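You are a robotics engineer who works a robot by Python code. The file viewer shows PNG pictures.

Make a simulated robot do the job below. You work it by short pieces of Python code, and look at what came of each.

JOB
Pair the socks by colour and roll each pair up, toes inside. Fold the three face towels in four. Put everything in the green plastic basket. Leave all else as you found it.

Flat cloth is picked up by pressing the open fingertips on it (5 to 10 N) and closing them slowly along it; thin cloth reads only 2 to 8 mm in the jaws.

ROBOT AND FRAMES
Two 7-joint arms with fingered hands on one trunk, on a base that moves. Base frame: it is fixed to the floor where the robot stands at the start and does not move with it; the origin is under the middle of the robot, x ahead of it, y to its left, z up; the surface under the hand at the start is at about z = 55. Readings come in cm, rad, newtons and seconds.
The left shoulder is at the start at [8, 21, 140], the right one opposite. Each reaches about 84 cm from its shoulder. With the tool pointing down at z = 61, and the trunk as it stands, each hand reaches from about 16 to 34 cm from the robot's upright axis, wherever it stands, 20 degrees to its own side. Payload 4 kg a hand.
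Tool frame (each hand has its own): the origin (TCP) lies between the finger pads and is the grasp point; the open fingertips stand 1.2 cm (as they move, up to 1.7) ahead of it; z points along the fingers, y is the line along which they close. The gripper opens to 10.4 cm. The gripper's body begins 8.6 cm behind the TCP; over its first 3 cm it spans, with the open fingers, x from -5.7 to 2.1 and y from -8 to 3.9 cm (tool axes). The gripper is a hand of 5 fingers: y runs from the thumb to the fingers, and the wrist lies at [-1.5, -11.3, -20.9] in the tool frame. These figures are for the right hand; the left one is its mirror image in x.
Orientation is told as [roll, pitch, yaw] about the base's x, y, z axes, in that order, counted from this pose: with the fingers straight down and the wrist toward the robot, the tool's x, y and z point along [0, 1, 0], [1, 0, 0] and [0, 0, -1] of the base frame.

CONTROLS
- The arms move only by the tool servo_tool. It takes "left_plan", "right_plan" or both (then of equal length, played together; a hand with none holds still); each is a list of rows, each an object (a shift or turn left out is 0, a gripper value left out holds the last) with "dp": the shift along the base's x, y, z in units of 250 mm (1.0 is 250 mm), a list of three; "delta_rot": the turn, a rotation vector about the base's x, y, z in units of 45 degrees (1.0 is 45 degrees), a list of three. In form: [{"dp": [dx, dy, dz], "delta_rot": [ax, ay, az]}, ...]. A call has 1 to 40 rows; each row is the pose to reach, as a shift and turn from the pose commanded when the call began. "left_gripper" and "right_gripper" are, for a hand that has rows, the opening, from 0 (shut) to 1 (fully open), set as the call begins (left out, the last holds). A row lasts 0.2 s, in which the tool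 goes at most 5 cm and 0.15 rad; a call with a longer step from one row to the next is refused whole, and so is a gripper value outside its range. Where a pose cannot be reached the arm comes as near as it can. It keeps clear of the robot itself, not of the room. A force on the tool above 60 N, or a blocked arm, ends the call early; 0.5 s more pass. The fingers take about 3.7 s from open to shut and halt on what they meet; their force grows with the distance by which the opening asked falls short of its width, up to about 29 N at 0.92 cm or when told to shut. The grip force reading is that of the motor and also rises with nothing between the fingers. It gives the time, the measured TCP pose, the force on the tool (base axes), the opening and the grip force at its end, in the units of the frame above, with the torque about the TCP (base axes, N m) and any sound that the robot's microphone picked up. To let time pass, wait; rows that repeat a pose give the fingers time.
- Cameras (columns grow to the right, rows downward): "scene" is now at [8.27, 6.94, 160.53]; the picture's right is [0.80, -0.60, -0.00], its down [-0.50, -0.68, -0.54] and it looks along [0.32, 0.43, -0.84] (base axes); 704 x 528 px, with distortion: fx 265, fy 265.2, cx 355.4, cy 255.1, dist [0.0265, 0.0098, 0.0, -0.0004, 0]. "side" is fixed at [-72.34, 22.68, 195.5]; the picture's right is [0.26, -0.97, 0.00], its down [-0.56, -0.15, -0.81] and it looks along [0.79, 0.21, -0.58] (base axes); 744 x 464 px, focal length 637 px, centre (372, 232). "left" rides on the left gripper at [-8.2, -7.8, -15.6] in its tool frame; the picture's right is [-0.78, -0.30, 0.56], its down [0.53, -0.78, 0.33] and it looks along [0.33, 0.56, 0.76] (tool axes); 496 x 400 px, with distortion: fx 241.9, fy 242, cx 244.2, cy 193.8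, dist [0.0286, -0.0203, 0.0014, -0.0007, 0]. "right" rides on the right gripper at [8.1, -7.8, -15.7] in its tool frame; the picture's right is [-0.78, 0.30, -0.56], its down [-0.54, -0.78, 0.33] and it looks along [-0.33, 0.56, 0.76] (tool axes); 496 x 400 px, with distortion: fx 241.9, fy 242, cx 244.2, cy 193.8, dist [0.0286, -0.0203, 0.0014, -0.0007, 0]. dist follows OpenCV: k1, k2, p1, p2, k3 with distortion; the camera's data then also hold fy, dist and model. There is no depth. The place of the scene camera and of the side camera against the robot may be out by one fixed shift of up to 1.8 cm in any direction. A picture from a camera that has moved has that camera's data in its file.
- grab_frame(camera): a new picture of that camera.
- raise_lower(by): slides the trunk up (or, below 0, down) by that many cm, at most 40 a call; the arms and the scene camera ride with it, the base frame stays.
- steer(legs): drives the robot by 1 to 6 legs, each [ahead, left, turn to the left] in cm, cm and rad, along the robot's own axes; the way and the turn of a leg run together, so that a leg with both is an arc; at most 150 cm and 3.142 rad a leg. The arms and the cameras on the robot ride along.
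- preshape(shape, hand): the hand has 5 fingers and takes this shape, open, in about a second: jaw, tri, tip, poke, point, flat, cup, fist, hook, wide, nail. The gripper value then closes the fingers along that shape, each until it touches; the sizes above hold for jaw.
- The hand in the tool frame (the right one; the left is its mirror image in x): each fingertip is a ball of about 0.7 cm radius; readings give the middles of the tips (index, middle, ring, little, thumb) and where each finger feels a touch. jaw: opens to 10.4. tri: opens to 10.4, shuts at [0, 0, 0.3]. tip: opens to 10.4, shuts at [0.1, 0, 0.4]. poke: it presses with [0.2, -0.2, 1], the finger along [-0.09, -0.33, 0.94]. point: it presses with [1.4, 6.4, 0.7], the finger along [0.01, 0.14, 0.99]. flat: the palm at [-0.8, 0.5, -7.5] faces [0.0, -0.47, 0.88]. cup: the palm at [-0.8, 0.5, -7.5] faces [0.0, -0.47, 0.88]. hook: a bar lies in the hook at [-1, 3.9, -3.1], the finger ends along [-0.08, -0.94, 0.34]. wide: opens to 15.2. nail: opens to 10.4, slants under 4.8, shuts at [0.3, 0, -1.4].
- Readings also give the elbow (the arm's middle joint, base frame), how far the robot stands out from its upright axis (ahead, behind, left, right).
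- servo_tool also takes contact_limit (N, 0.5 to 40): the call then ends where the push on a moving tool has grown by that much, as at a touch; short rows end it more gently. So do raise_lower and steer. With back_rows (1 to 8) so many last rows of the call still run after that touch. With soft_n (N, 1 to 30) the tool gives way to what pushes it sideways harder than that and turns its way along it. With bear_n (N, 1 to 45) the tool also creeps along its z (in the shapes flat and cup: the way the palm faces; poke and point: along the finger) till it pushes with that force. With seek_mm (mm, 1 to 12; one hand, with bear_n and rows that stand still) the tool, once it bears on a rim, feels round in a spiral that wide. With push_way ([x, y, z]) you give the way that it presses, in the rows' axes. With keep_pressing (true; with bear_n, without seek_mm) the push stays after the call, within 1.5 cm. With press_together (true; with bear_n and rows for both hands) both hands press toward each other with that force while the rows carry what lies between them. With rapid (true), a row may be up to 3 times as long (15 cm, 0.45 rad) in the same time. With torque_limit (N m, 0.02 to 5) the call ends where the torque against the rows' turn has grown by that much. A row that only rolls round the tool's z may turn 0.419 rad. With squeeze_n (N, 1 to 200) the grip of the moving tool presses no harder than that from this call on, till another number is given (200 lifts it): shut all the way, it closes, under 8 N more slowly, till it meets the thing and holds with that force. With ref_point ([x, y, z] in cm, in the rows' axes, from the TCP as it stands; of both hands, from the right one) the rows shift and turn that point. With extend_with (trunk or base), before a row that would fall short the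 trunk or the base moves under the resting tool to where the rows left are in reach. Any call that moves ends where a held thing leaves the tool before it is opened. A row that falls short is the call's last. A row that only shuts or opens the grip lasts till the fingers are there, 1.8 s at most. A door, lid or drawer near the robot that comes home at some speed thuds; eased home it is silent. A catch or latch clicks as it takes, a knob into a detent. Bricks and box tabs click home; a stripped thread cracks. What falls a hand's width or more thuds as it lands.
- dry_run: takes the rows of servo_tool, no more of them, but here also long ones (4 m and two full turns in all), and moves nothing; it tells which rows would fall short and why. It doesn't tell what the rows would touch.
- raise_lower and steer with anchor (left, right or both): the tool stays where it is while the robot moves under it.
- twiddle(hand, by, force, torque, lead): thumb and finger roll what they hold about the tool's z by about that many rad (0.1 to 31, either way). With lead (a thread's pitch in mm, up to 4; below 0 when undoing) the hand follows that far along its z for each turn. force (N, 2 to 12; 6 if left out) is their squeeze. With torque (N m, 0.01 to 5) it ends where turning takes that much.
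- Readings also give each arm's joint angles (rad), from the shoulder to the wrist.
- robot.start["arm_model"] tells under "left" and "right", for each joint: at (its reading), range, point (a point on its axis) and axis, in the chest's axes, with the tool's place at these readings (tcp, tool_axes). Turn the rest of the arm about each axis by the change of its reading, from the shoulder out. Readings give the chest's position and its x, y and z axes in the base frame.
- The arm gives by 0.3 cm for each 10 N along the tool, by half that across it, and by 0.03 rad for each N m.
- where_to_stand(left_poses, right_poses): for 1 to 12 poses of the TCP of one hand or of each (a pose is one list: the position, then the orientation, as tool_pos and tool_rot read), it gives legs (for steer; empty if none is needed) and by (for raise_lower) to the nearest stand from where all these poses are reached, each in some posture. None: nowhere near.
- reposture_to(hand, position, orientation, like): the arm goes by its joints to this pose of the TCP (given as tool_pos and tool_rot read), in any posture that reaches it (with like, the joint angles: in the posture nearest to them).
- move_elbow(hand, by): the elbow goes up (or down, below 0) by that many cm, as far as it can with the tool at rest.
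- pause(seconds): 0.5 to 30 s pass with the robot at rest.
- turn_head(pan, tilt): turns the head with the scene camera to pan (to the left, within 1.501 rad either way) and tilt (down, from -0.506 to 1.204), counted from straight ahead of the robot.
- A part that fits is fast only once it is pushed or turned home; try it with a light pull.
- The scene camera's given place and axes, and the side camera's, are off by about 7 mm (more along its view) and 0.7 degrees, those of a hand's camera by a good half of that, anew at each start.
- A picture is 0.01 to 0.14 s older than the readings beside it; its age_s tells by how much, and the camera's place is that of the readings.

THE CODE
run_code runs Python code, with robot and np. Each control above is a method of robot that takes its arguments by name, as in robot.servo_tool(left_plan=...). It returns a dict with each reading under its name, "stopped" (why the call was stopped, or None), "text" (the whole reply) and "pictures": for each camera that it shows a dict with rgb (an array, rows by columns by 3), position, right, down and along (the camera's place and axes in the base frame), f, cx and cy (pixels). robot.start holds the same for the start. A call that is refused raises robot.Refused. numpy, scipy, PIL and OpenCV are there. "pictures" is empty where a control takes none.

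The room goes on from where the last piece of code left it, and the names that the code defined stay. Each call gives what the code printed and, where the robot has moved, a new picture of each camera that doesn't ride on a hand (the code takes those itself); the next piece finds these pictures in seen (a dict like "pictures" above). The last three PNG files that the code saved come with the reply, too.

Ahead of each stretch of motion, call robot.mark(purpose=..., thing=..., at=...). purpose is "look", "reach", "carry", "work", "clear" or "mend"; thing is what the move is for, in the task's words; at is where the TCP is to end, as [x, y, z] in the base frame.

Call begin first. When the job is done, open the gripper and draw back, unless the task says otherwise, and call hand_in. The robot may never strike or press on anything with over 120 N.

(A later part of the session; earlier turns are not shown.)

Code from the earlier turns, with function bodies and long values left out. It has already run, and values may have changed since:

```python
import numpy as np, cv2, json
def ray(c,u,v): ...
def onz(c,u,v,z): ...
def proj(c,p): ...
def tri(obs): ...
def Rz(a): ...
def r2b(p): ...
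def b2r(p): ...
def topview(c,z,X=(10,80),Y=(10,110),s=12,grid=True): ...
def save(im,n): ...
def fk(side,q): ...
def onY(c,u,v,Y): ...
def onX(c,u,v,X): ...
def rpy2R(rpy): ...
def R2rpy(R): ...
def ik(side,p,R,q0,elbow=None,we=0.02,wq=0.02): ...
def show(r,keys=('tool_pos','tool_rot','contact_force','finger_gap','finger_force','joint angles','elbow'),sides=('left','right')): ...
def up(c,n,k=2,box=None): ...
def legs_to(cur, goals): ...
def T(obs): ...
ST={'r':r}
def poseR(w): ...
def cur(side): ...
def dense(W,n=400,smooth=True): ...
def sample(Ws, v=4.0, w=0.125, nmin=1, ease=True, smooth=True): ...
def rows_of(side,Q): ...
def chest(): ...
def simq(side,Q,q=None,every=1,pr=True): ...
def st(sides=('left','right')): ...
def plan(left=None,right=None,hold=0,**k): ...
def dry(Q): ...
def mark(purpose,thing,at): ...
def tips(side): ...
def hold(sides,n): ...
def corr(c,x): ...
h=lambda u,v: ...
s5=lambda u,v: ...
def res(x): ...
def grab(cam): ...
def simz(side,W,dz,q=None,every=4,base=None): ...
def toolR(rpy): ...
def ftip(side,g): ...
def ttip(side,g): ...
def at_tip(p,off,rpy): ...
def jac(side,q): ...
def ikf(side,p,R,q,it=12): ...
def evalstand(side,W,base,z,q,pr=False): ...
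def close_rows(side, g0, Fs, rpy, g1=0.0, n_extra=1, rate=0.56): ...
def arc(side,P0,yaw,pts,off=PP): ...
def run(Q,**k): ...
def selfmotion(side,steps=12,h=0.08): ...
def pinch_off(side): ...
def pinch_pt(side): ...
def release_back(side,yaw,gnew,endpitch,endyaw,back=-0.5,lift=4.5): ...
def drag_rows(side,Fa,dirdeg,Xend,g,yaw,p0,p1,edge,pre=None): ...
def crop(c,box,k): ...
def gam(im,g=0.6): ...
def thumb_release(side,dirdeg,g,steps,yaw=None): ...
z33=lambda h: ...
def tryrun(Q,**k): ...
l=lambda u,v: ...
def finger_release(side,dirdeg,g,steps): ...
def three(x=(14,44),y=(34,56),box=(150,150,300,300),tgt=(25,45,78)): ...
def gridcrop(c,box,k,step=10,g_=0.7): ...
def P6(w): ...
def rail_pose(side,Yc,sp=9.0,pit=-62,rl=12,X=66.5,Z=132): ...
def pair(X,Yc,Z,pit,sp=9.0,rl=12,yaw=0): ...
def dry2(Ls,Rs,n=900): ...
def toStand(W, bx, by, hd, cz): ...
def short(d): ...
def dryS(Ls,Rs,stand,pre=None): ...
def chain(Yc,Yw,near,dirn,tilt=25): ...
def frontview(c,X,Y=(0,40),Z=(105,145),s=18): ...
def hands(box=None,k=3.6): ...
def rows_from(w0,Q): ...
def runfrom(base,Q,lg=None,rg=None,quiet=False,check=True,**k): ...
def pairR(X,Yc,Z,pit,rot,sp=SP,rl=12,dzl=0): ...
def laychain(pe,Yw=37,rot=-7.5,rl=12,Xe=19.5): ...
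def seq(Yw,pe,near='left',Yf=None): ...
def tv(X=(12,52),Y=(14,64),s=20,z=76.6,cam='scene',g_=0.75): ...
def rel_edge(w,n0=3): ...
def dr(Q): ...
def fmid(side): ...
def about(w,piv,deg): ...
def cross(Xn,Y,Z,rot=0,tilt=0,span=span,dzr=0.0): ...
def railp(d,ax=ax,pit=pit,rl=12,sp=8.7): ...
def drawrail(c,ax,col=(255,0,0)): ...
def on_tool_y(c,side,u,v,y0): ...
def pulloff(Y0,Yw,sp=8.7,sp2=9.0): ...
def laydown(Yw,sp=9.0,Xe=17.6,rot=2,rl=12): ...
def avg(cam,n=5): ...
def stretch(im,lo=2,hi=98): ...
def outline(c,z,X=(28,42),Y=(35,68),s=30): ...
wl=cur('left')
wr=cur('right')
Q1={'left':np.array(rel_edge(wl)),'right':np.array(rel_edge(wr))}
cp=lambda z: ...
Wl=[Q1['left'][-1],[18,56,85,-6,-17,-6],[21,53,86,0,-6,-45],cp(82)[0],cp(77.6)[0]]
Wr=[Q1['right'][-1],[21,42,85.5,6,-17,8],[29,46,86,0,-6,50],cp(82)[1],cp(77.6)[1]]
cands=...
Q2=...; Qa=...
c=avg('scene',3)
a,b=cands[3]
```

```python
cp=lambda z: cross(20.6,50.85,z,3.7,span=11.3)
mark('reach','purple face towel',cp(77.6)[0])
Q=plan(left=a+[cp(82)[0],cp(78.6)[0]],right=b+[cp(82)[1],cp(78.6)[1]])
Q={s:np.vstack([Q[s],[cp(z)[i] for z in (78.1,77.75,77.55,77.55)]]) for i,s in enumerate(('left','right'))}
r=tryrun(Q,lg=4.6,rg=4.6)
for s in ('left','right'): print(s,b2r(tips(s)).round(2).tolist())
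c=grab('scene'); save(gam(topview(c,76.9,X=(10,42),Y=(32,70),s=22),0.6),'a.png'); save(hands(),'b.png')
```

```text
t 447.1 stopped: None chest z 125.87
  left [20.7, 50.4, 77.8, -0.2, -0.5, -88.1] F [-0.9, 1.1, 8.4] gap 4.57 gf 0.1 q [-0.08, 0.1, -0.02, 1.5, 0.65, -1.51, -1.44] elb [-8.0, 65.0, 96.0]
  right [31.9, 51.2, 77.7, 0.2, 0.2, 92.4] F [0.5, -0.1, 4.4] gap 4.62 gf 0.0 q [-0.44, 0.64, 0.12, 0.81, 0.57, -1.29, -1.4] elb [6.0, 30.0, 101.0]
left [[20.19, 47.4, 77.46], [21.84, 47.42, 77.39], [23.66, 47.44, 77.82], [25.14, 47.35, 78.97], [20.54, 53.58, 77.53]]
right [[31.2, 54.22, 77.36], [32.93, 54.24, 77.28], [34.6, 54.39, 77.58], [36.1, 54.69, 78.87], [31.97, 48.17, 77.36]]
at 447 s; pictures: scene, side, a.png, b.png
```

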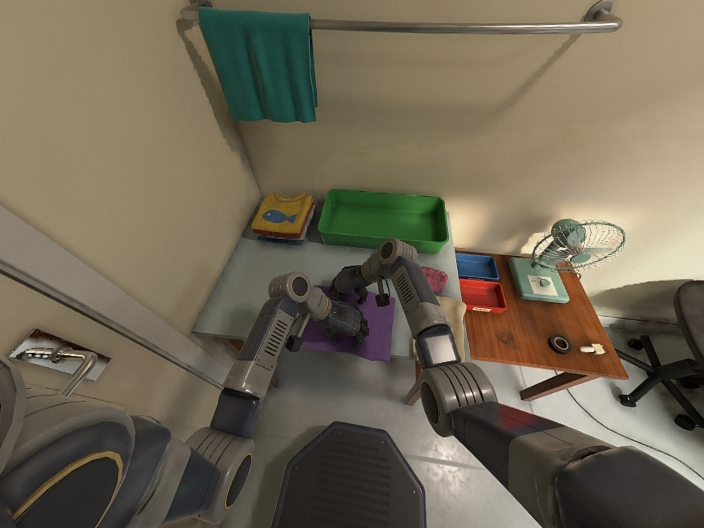

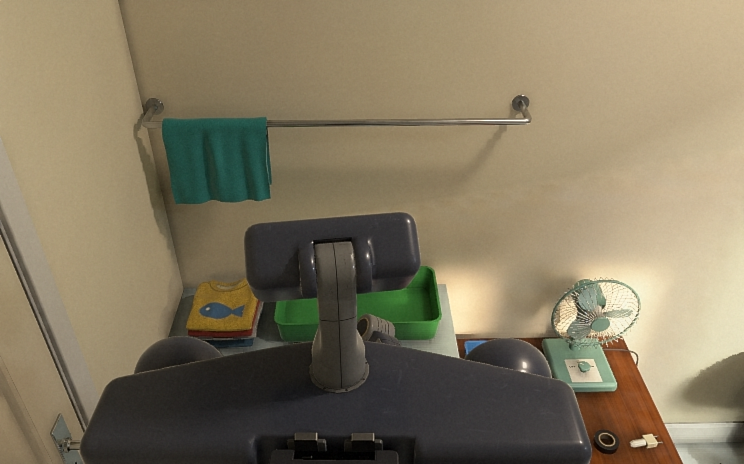

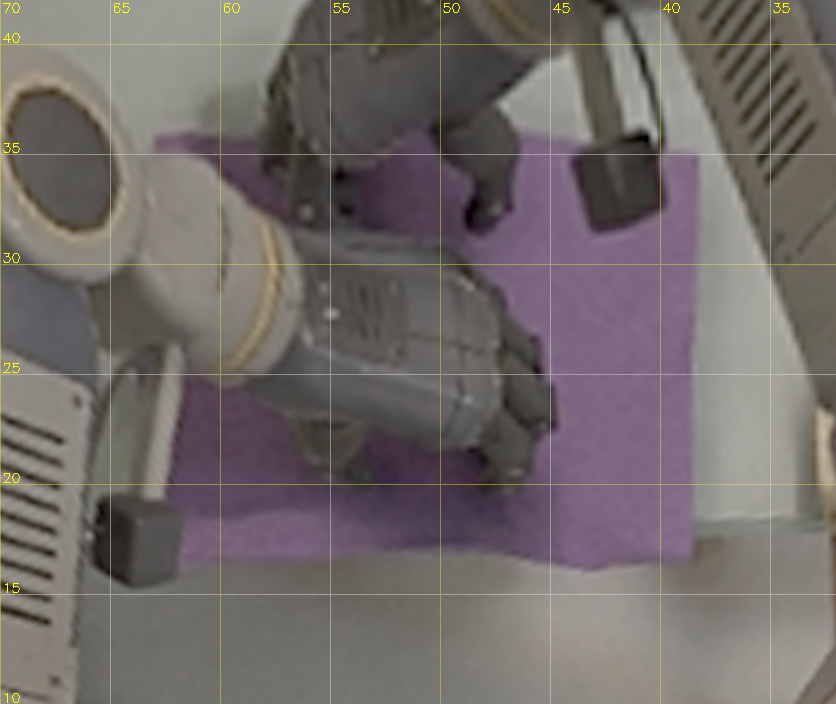

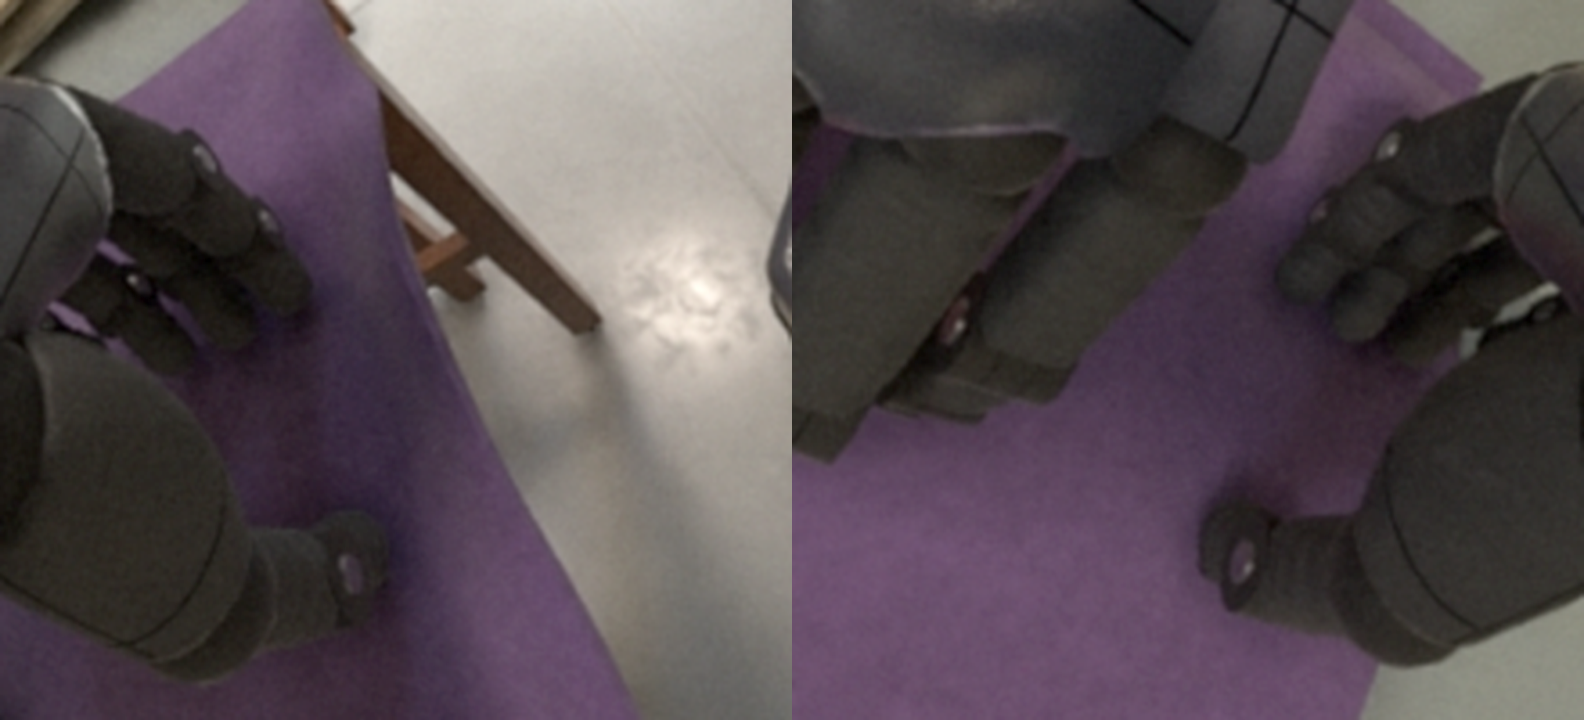

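```python
mark('work','purple face towel',cur('left'))
r=run(hold(['left','right'],10),lg=0,rg=0,bear_n=7,squeeze_n=14)
for s in ('left','right'):
    t=np.array(ST['r'][s+'_fingertips']); print(s,np.linalg.norm(t[0]-t[4]).round(2),b2r(tips(s)).round(2).tolist())
c=grab('scene'); save(gam(topview(c,76.9,X=(10,42),Y=(32,70),s=22),0.6),'a.png'); save(gam(hands(),0.7),'b.png')
```

```text
t 451.5 stopped: None chest z 125.85
  left [20.8, 50.4, 77.9, 0.0, 0.0, -88.1] F [0.7, 0.5, 6.2] gap 0.0 gf 14.3 q [-0.08, 0.1, -0.02, 1.51, 0.64, -1.52, -1.44] elb [-8.0, 65.0, 96.0]
  right [32.0, 51.3, 77.7, 0.2, 0.1, 92.3] F [0.0, 1.2, 6.9] gap 0.1 gf 14.0 q [-0.43, 0.64, 0.12, 0.81, 0.57, -1.29, -1.4] elb [6.0, 30.0, 101.0]
left 2.14 [[20.1, 50.1, 77.62], [21.95, 50.1, 77.55], [23.56, 50.31, 77.79], [25.1, 50.35, 79.1], [20.86, 52.09, 77.52]]
right 2.01 [[31.31, 51.92, 77.15], [33.11, 51.97, 77.26], [34.78, 51.39, 77.68], [36.2, 51.62, 78.89], [31.75, 49.98, 77.38]]
at 452 s; pictures: scene, side, a.png, b.png
```

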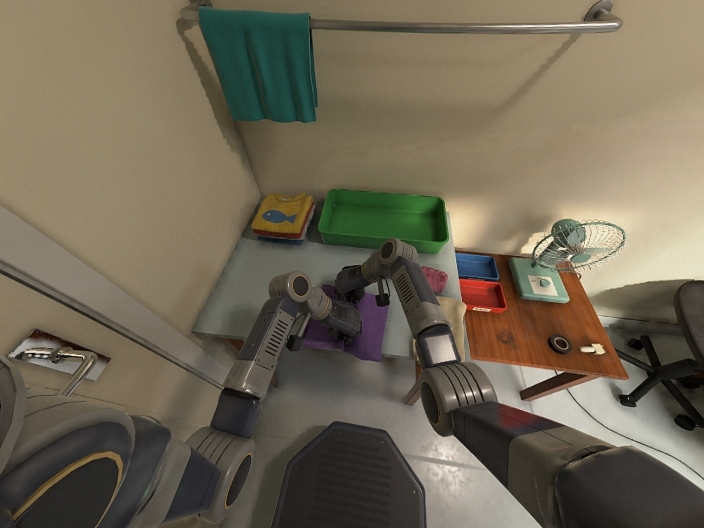

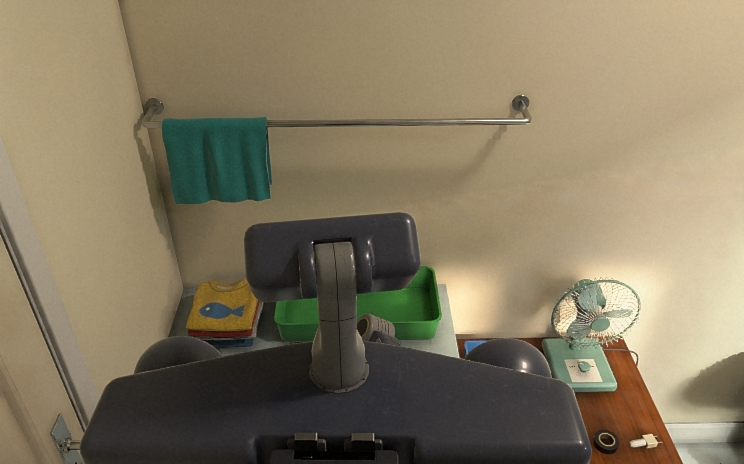

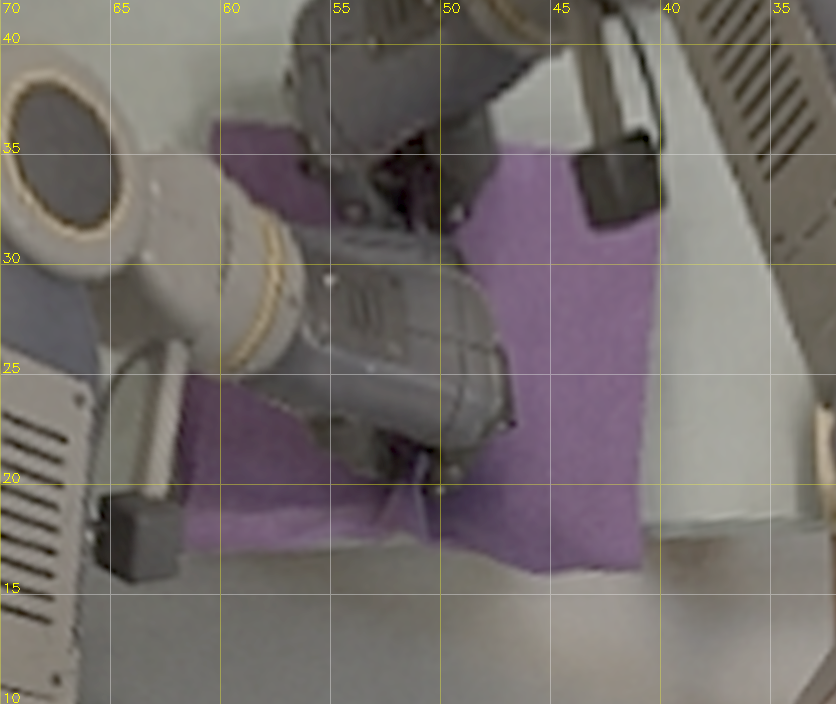

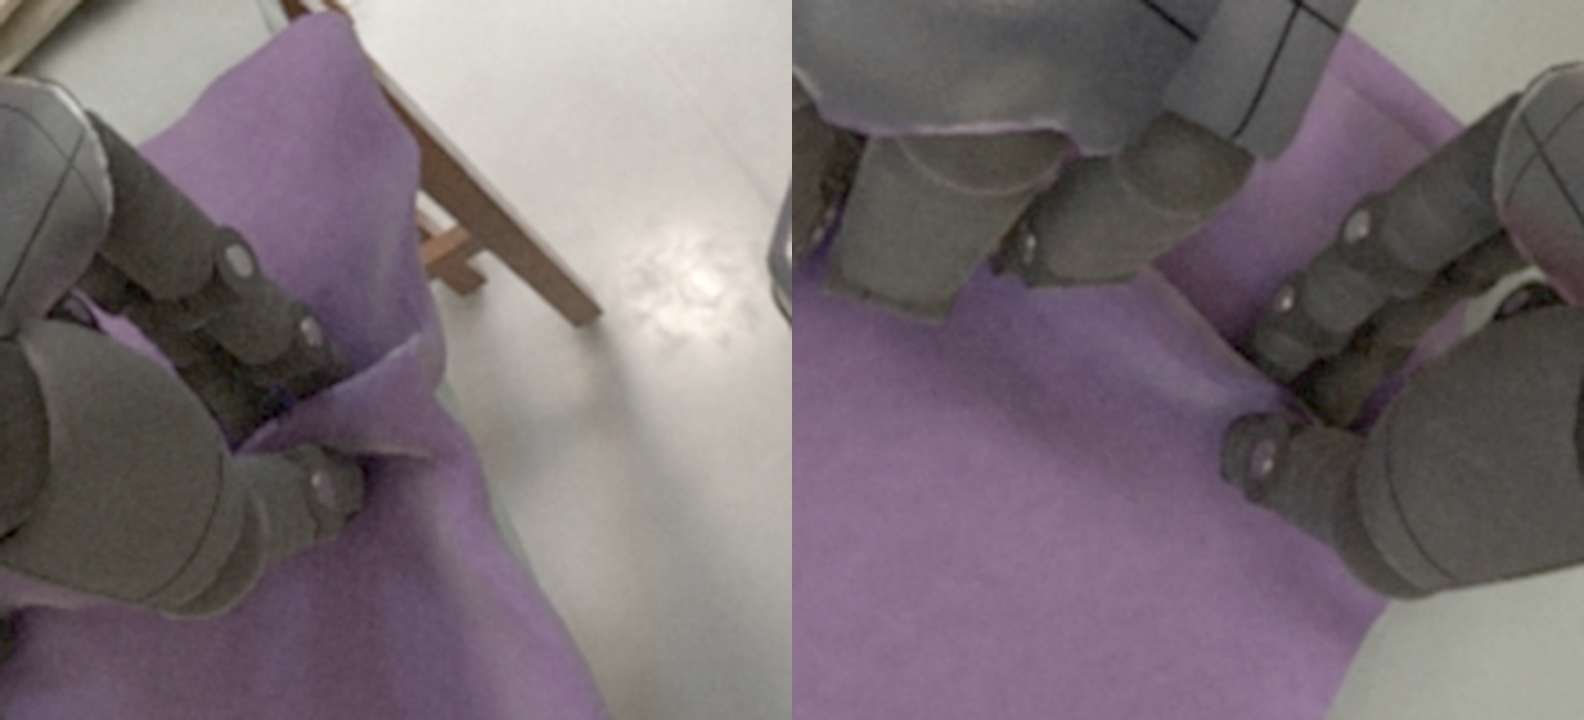

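```python
cr=lambda Xn,Y,Z,rot=0,tilt=0: cross(Xn,Y,Z,rot,tilt,span=11.3)
ups=[cr(20.8,50.9,80.5,3.7),cr(20.9,52,85.5,3.2),cr(21.2,56,90.6,2)]
lay=[cr(21.5,55,88.2,2,1),cr(21.8,51.8,86.7,2,5),cr(21.3,48,85.4,2,10),cr(20.5,43.6,82.7,2,15),cr(20.2,40.3,80.0,2,19),cr(20.2,38.5,78.5,2,21)]
print(dr(plan(left=[a for a,b in ups+lay],right=[b for a,b in ups+lay],v=2.0)))
mark('work','purple face towel',lay[-1][0])
Q=plan(left=[a for a,b in ups],right=[b for a,b in ups],v=1.6)
r=tryrun(Q,lg=0,rg=0,squeeze_n=14)
c=grab('scene'); Lc=grab('left'); Rc_=grab('right'); save(np.hstack([gam(crop(c,(270,225,410,365),5),0.6),gam(topview(c,79,X=(12,47),Y=(38,73),s=20),0.6)[:700]]),'a.png')
save(np.hstack([gridcrop(Lc,(120,160,420,400),3,step=20,g_=0.6),gridcrop(Rc_,(0,140,300,380),3,step=20,g_=0.6)]),'b.png')
for s in ('left','right'):
    t=np.array(ST['r'][s+'_fingertips']); print(s,np.linalg.norm(t[0]-t[4]).round(2))
```

```text
OK
t 454.8 stopped: None chest z 125.85
  left [21.1, 55.7, 90.3, -0.4, -0.2, -89.1] F [2.1, -2.8, -2.4] gap 0.0 gf 13.9 q [0.03, 0.24, 0.05, 1.78, 0.7, -1.97, -1.33] elb [-4.0, 65.0, 96.0]
  right [32.3, 56.0, 90.2, 0.0, 0.3, 90.8] F [-0.7, -0.2, -0.1] gap 0.05 gf 13.5 q [-0.51, 0.76, 0.08, 1.03, 0.52, -1.5, -1.1] elb [8.0, 33.0, 103.0]
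left 2.05
right 1.85
at 455 s; pictures: scene, side, a.png, b.png
```

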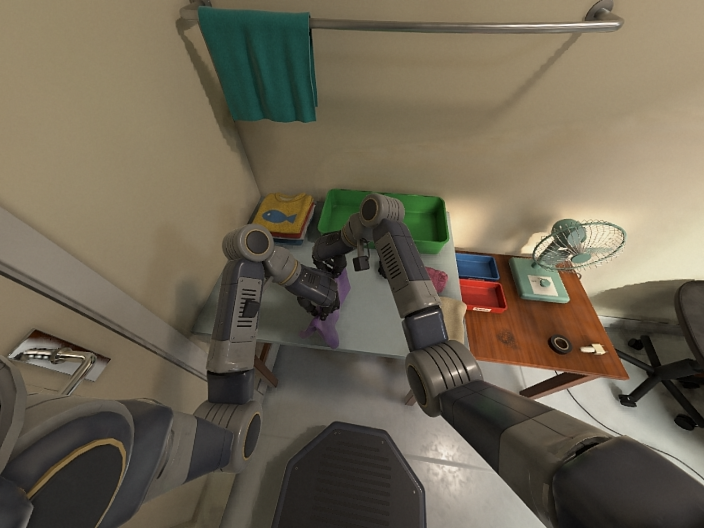

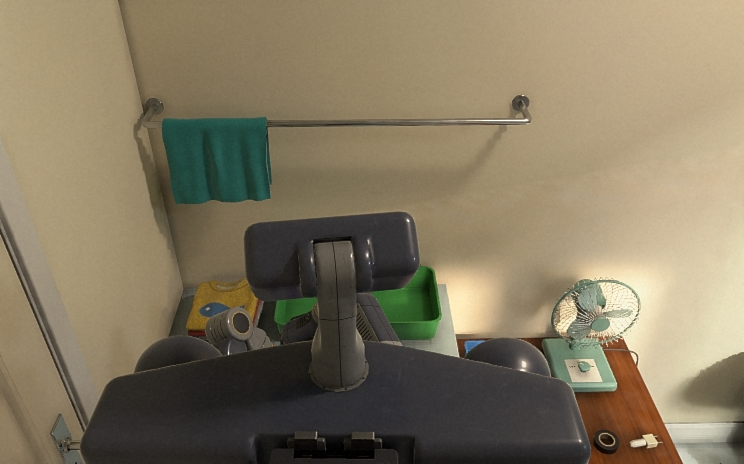

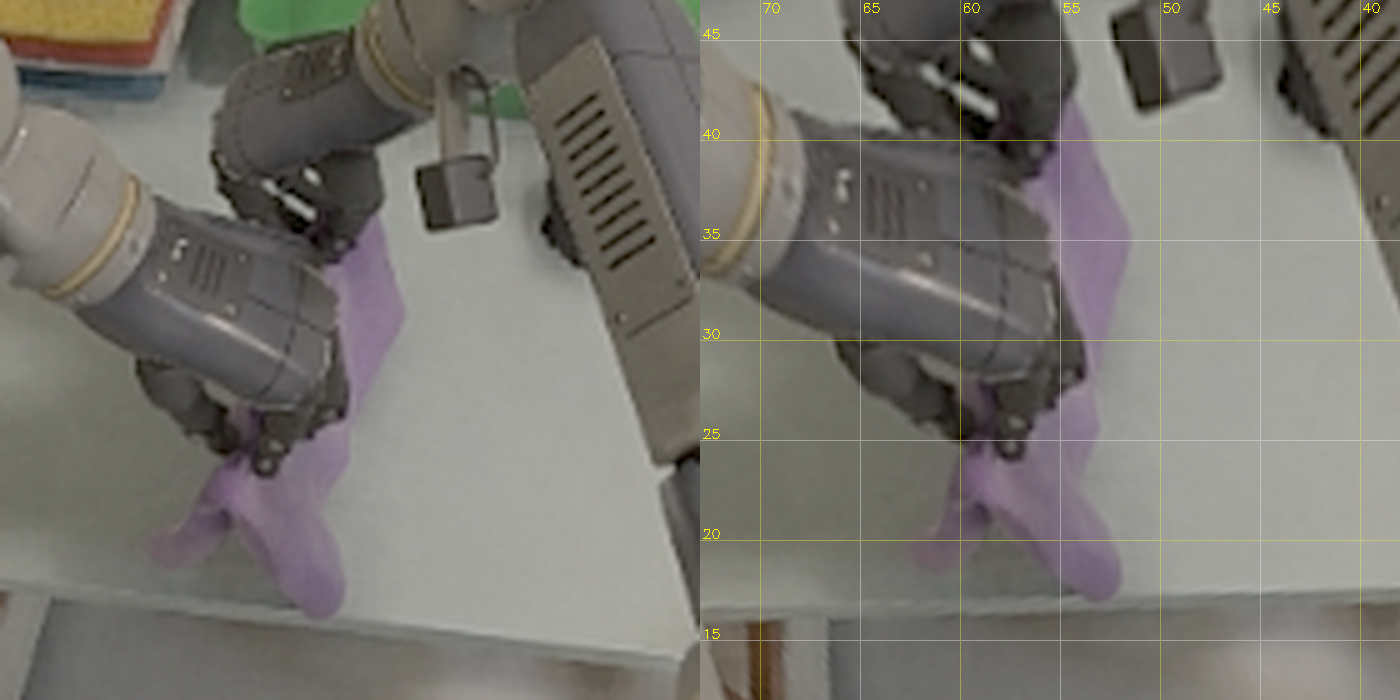

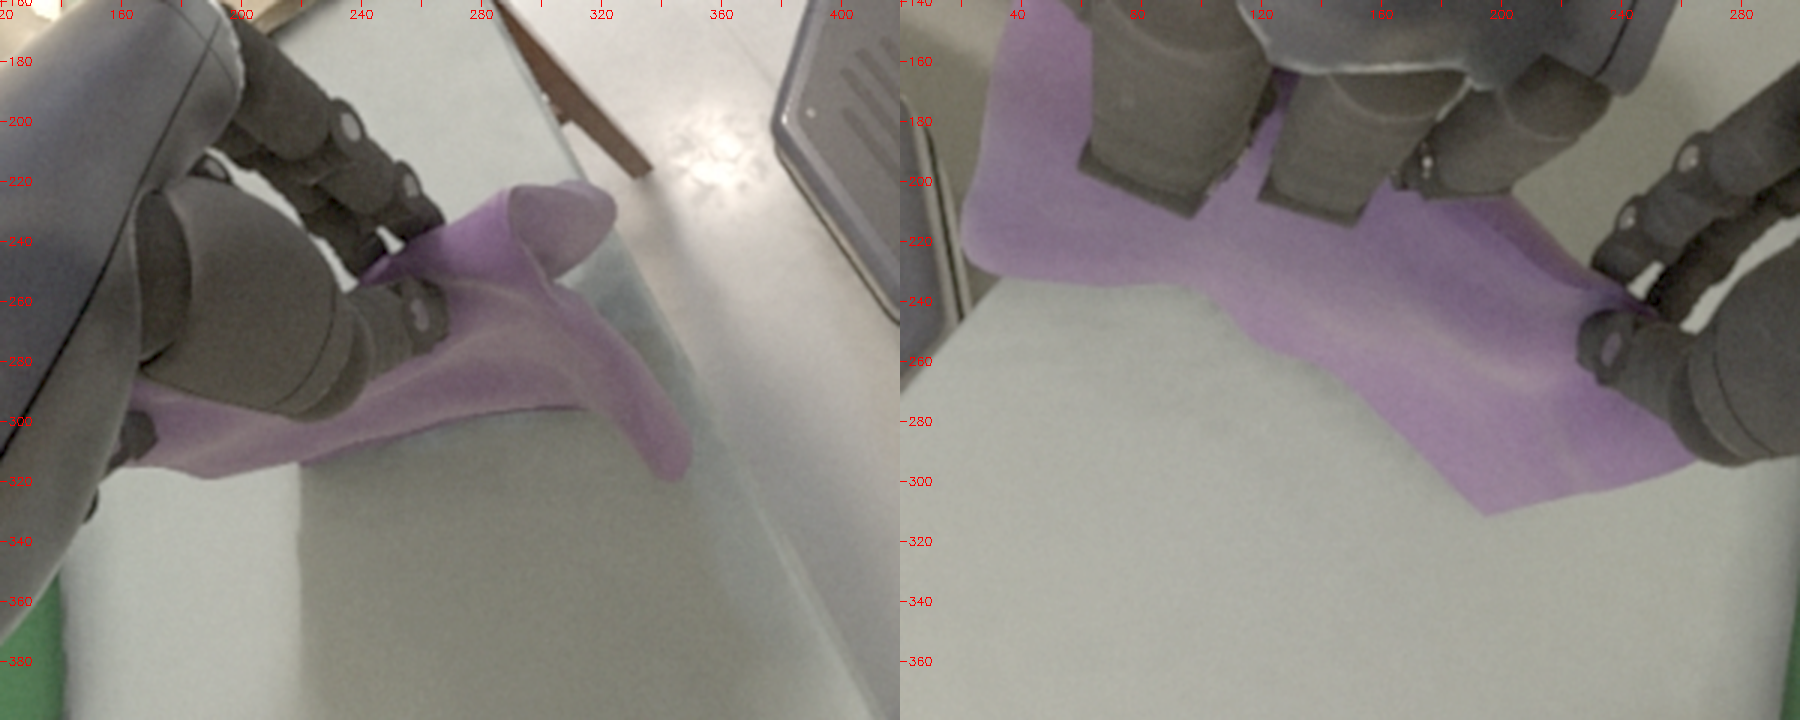

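```python
lay=[cr(21.5,54.8,88.2,2,1),cr(21.8,51.6,86.9,2,5),cr(21.3,47.8,85.6,2,10),cr(20.5,43.5,82.8,2,15),cr(20.2,40.3,80.0,2,19),cr(20.2,38.5,78.5,2,21)]
Q=plan(left=[a for a,b in lay],right=[b for a,b in lay],v=1.3)
r=tryrun(Q,lg=0,rg=0,squeeze_n=14)
c=grab('scene'); save(np.hstack([gam(crop(c,(300,240,440,380),5),0.6),gam(topview(c,77.5,X=(12,47),Y=(25,60),s=20),0.6)[:700]]),'a.png')
save(np.hstack([gam(crop(grab('left'),(120,140,420,400),3),0.6),gam(crop(grab('right'),(0,140,300,400),3),0.6)]),'b.png')
```

```text
t 459.8 stopped: None chest z 125.86
  left [20.2, 38.3, 78.6, 0.1, 21.0, -90.0] F [1.9, 0.8, 1.2] gap 0.0 gf 14.2 q [-0.45, 0.38, -0.29, 1.31, 0.31, -1.48, -0.83] elb [-0.0, 61.0, 97.0]
  right [31.5, 38.6, 78.6, 0.1, -21.2, 90.8] F [-0.8, -0.3, 2.6] gap 0.03 gf 14.0 q [-0.09, 0.5, 0.28, 0.86, 0.86, -1.58, -1.83] elb [4.0, 25.0, 99.0]
at 460 s; pictures: scene, side, a.png, b.png
```

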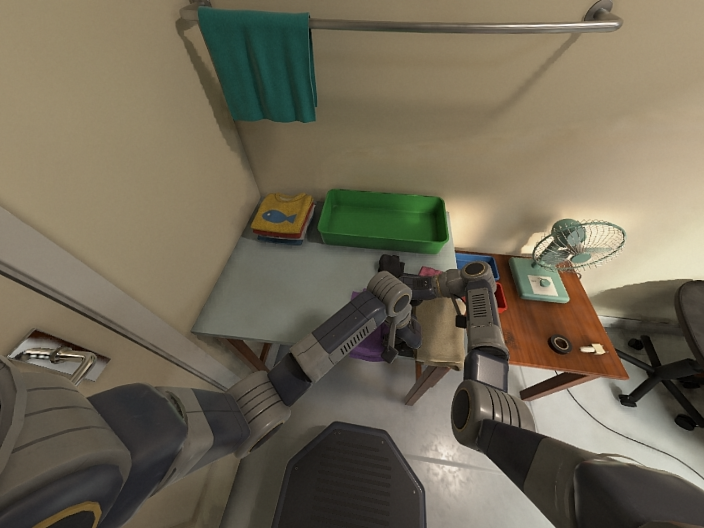

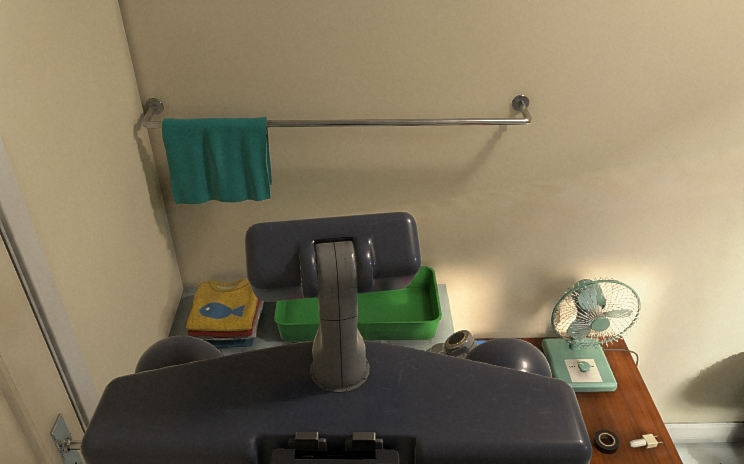

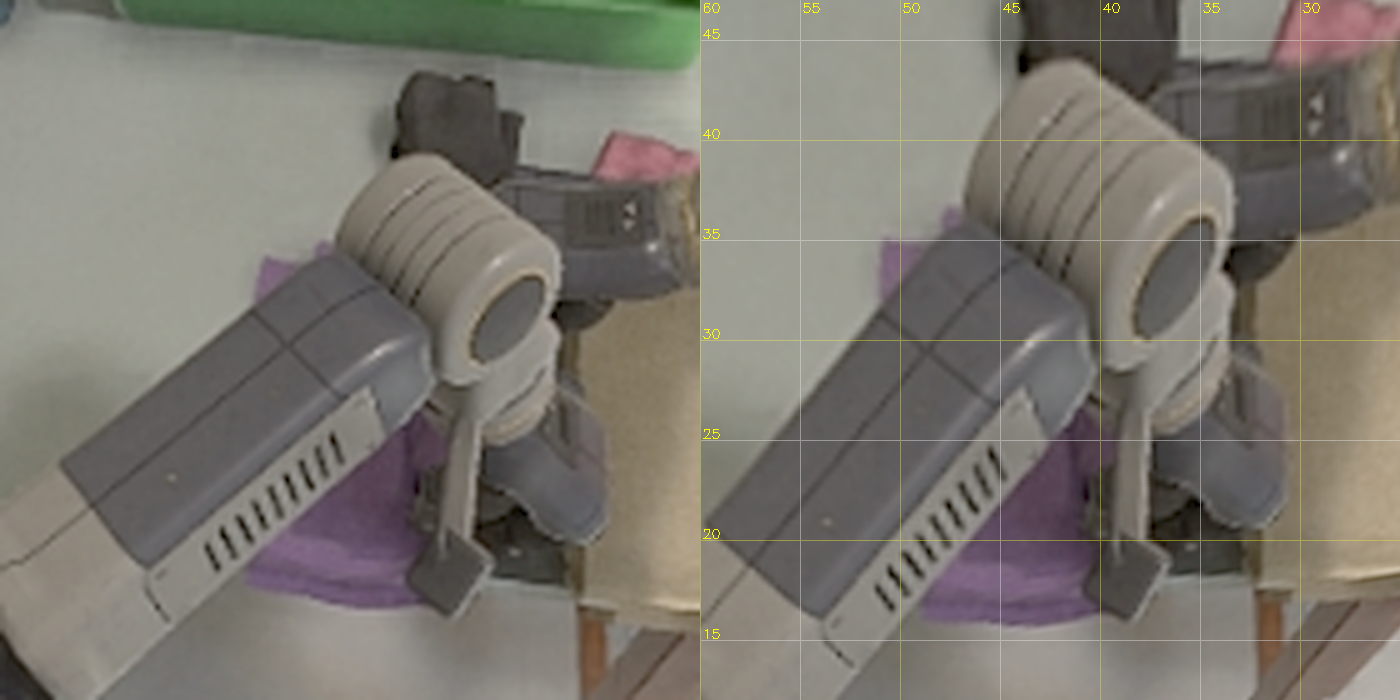

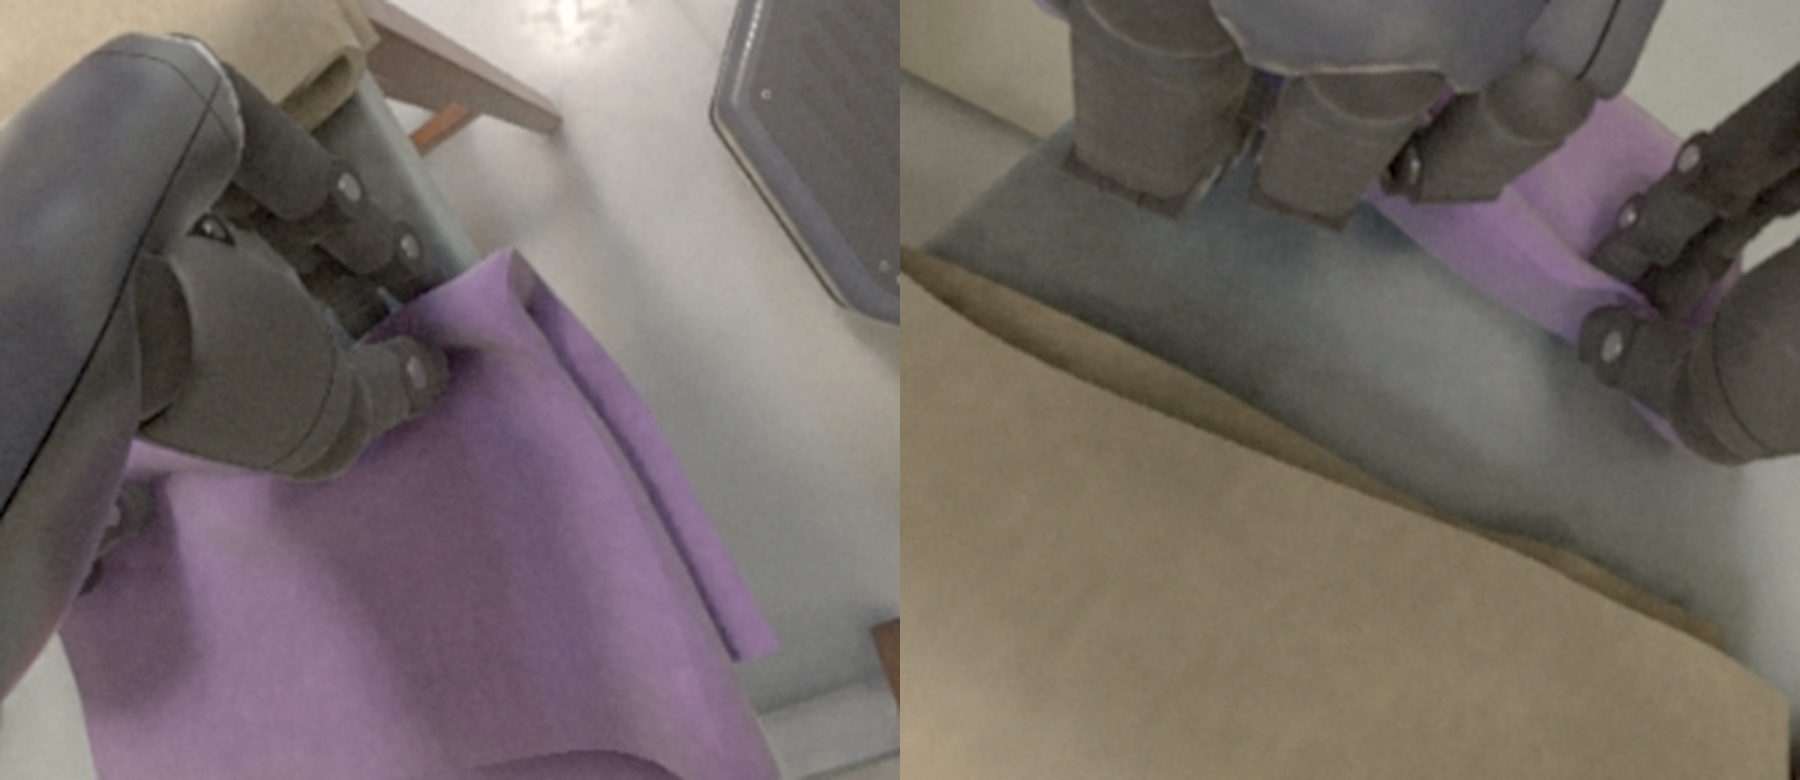

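```python
Y0=38.45
rl_=[cr(20.2,Y0-dy,z,2,t) for dy,z,t in [(0.35,78.6,20),(0.8,78.65,19),(1.25,78.75,18),(1.7,78.85,17),(2.1,79.0,16),(2.5,79.4,14),(2.6,80.4,12),(2.0,82.2,9)]]
Q1={'left':np.array([a for a,b in rl_]),'right':np.array([b for a,b in rl_])}
Q2=sample({'left':[rl_[-1][0],[21.5,41,87,0,3,-86],[26,54,96,0,-8,-60],[31,64,106,0,-22,-32]],'right':[rl_[-1][1],[33,36,87,0,-8,86],[35,35,96,0,-14,66],[37,36,106,3,-25,42]]})
Q={s:np.vstack([Q1[s],Q2[s]]) for s in Q1}
_=simq('left',Q['left'],every=4)
mark('clear','purple face towel',Q['left'][-1])
r=tryrun(Q,lg=3.2,rg=3.2)
c=avg('scene',3); save(np.hstack([gam(crop(c,(310,250,450,390),5),0.6),gam(topview(c,77.3,X=(12,47),Y=(25,60),s=20),0.6)[:700]]),'a.png')
save(np.hstack([gam(grab('left')['rgb'],0.6),gam(grab('right')['rgb'],0.6)]),'b.png')
```

```text
[ 20.  38.  79.   0.  20. -90.] [-0.45  0.38 -0.28  1.31  0.32 -1.47 -0.84] 0.0 [-0. 61. 97.]
[ 20.  36.  79.   0.  16. -90.] [-0.46  0.38 -0.27  1.31  0.37 -1.42 -0.84] 0.0 [-0. 61. 97.]
[ 21.  37.  84.   0.   7. -89.] [-0.38  0.32 -0.21  1.5   0.49 -1.5  -0.92] 0.0 [-2. 62. 97.]
[ 24.  49.  93.   0.  -4. -71.] [-0.11  0.25  0.01  1.83  0.64 -1.71 -0.93] 0.0 [-4. 64. 96.]
[ 28.  59. 101.   0. -14. -46.] [ 0.08  0.32  0.22  1.99  0.72 -1.75 -0.76] 0.0 [-2. 65. 97.]
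[ 31.  64. 106.   0. -22. -32.] [ 0.13  0.38  0.3   2.05  0.71 -1.69 -0.63] 0.0 [ 1. 65. 97.]
t 464.7 stopped: None chest z 125.87
  left [31.0, 64.1, 105.9, 0.0, -21.9, -31.7] F [-1.9, -1.4, 0.0] gap 3.32 gf 0.1 q [0.14, 0.38, 0.27, 2.07, 0.7, -1.69, -0.62] elb [0.0, 66.0, 97.0]
  right [37.0, 36.1, 106.0, 2.8, -25.0, 42.1] F [-0.8, -0.8, -2.1] gap 3.3 gf 0.0 q [-0.26, 0.52, 0.38, 1.81, 0.61, -1.53, -0.65] elb [4.0, 27.0, 99.0]
at 465 s; pictures: scene, side, a.png, b.png
```

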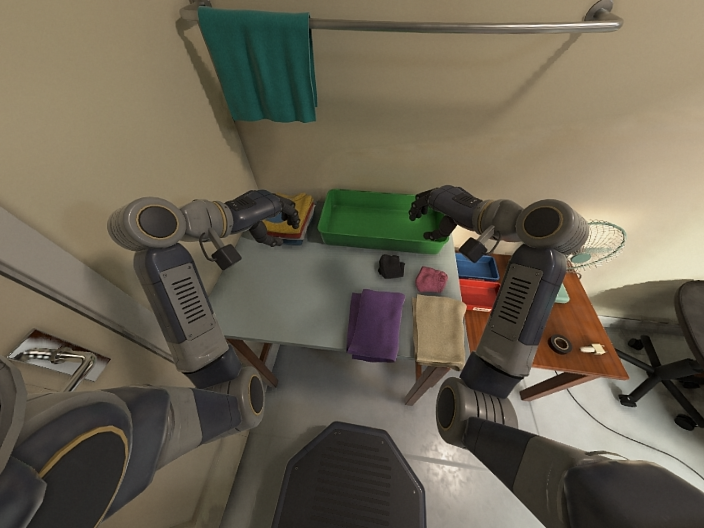

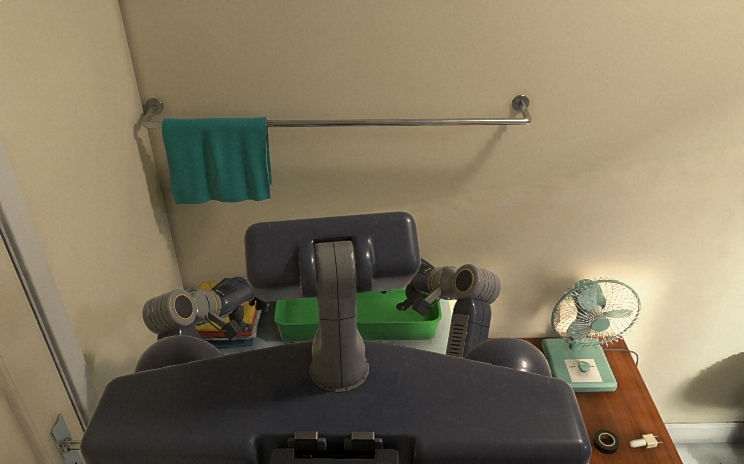

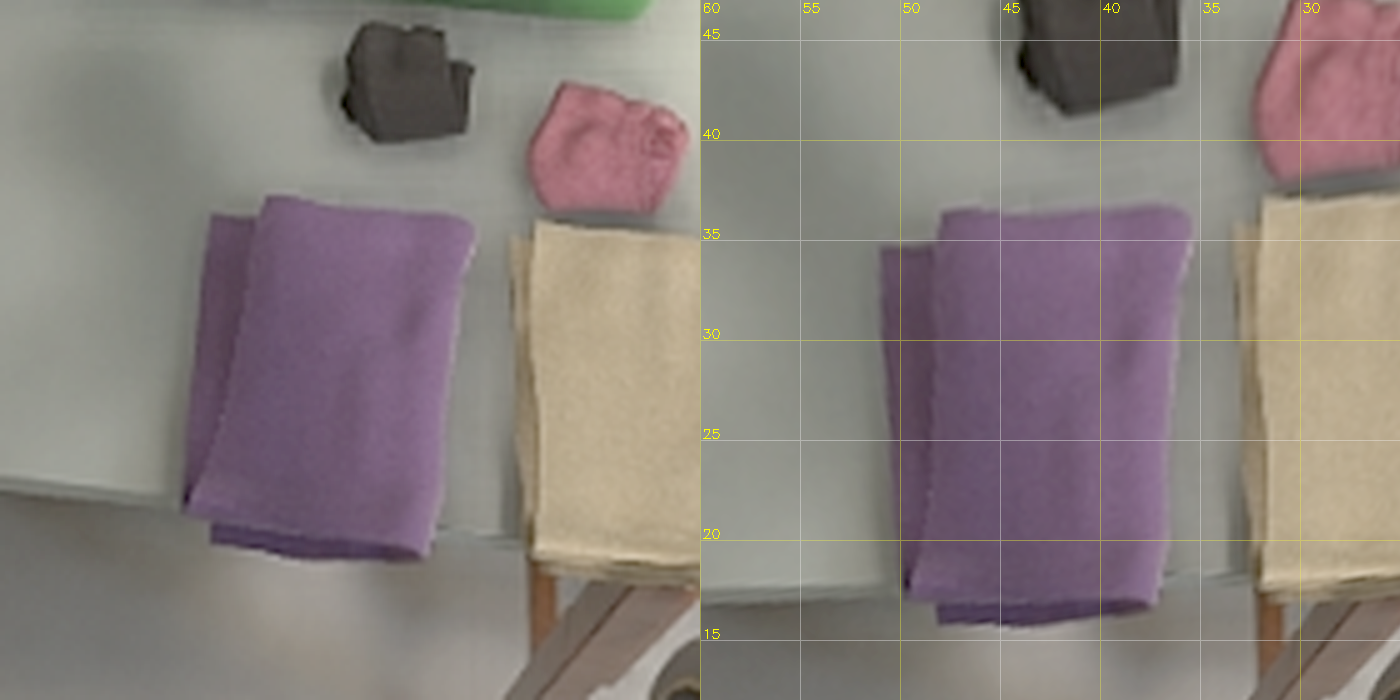

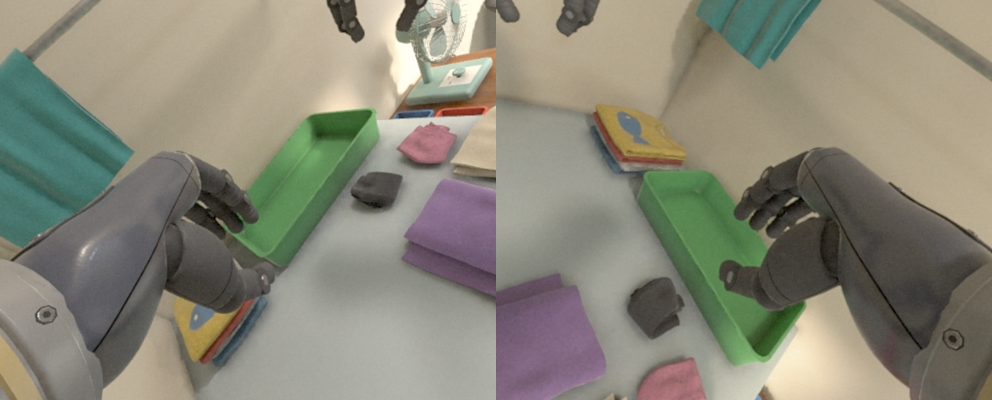

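```python
c=avg('scene',4); s_=avg('side',4); Lc=avg('left',3); Rc_=avg('right',3)
save(np.hstack([gridcrop(c,(170,0,340,210),4.4,g_=0.55)[:920],gridcrop(s_,(110,80,290,290),4.4,g_=0.55)[:920]]),'a.png')
save(np.hstack([gridcrop(Lc,(0,0,160,260),3.5,g_=0.6)[:900],np.pad(gridcrop(Rc_,(160,0,360,140),5,g_=0.6),((0,200),(0,0),(0,0)))]),'b.png')
```

```text
at 465 s; pictures: a.png, b.png
```

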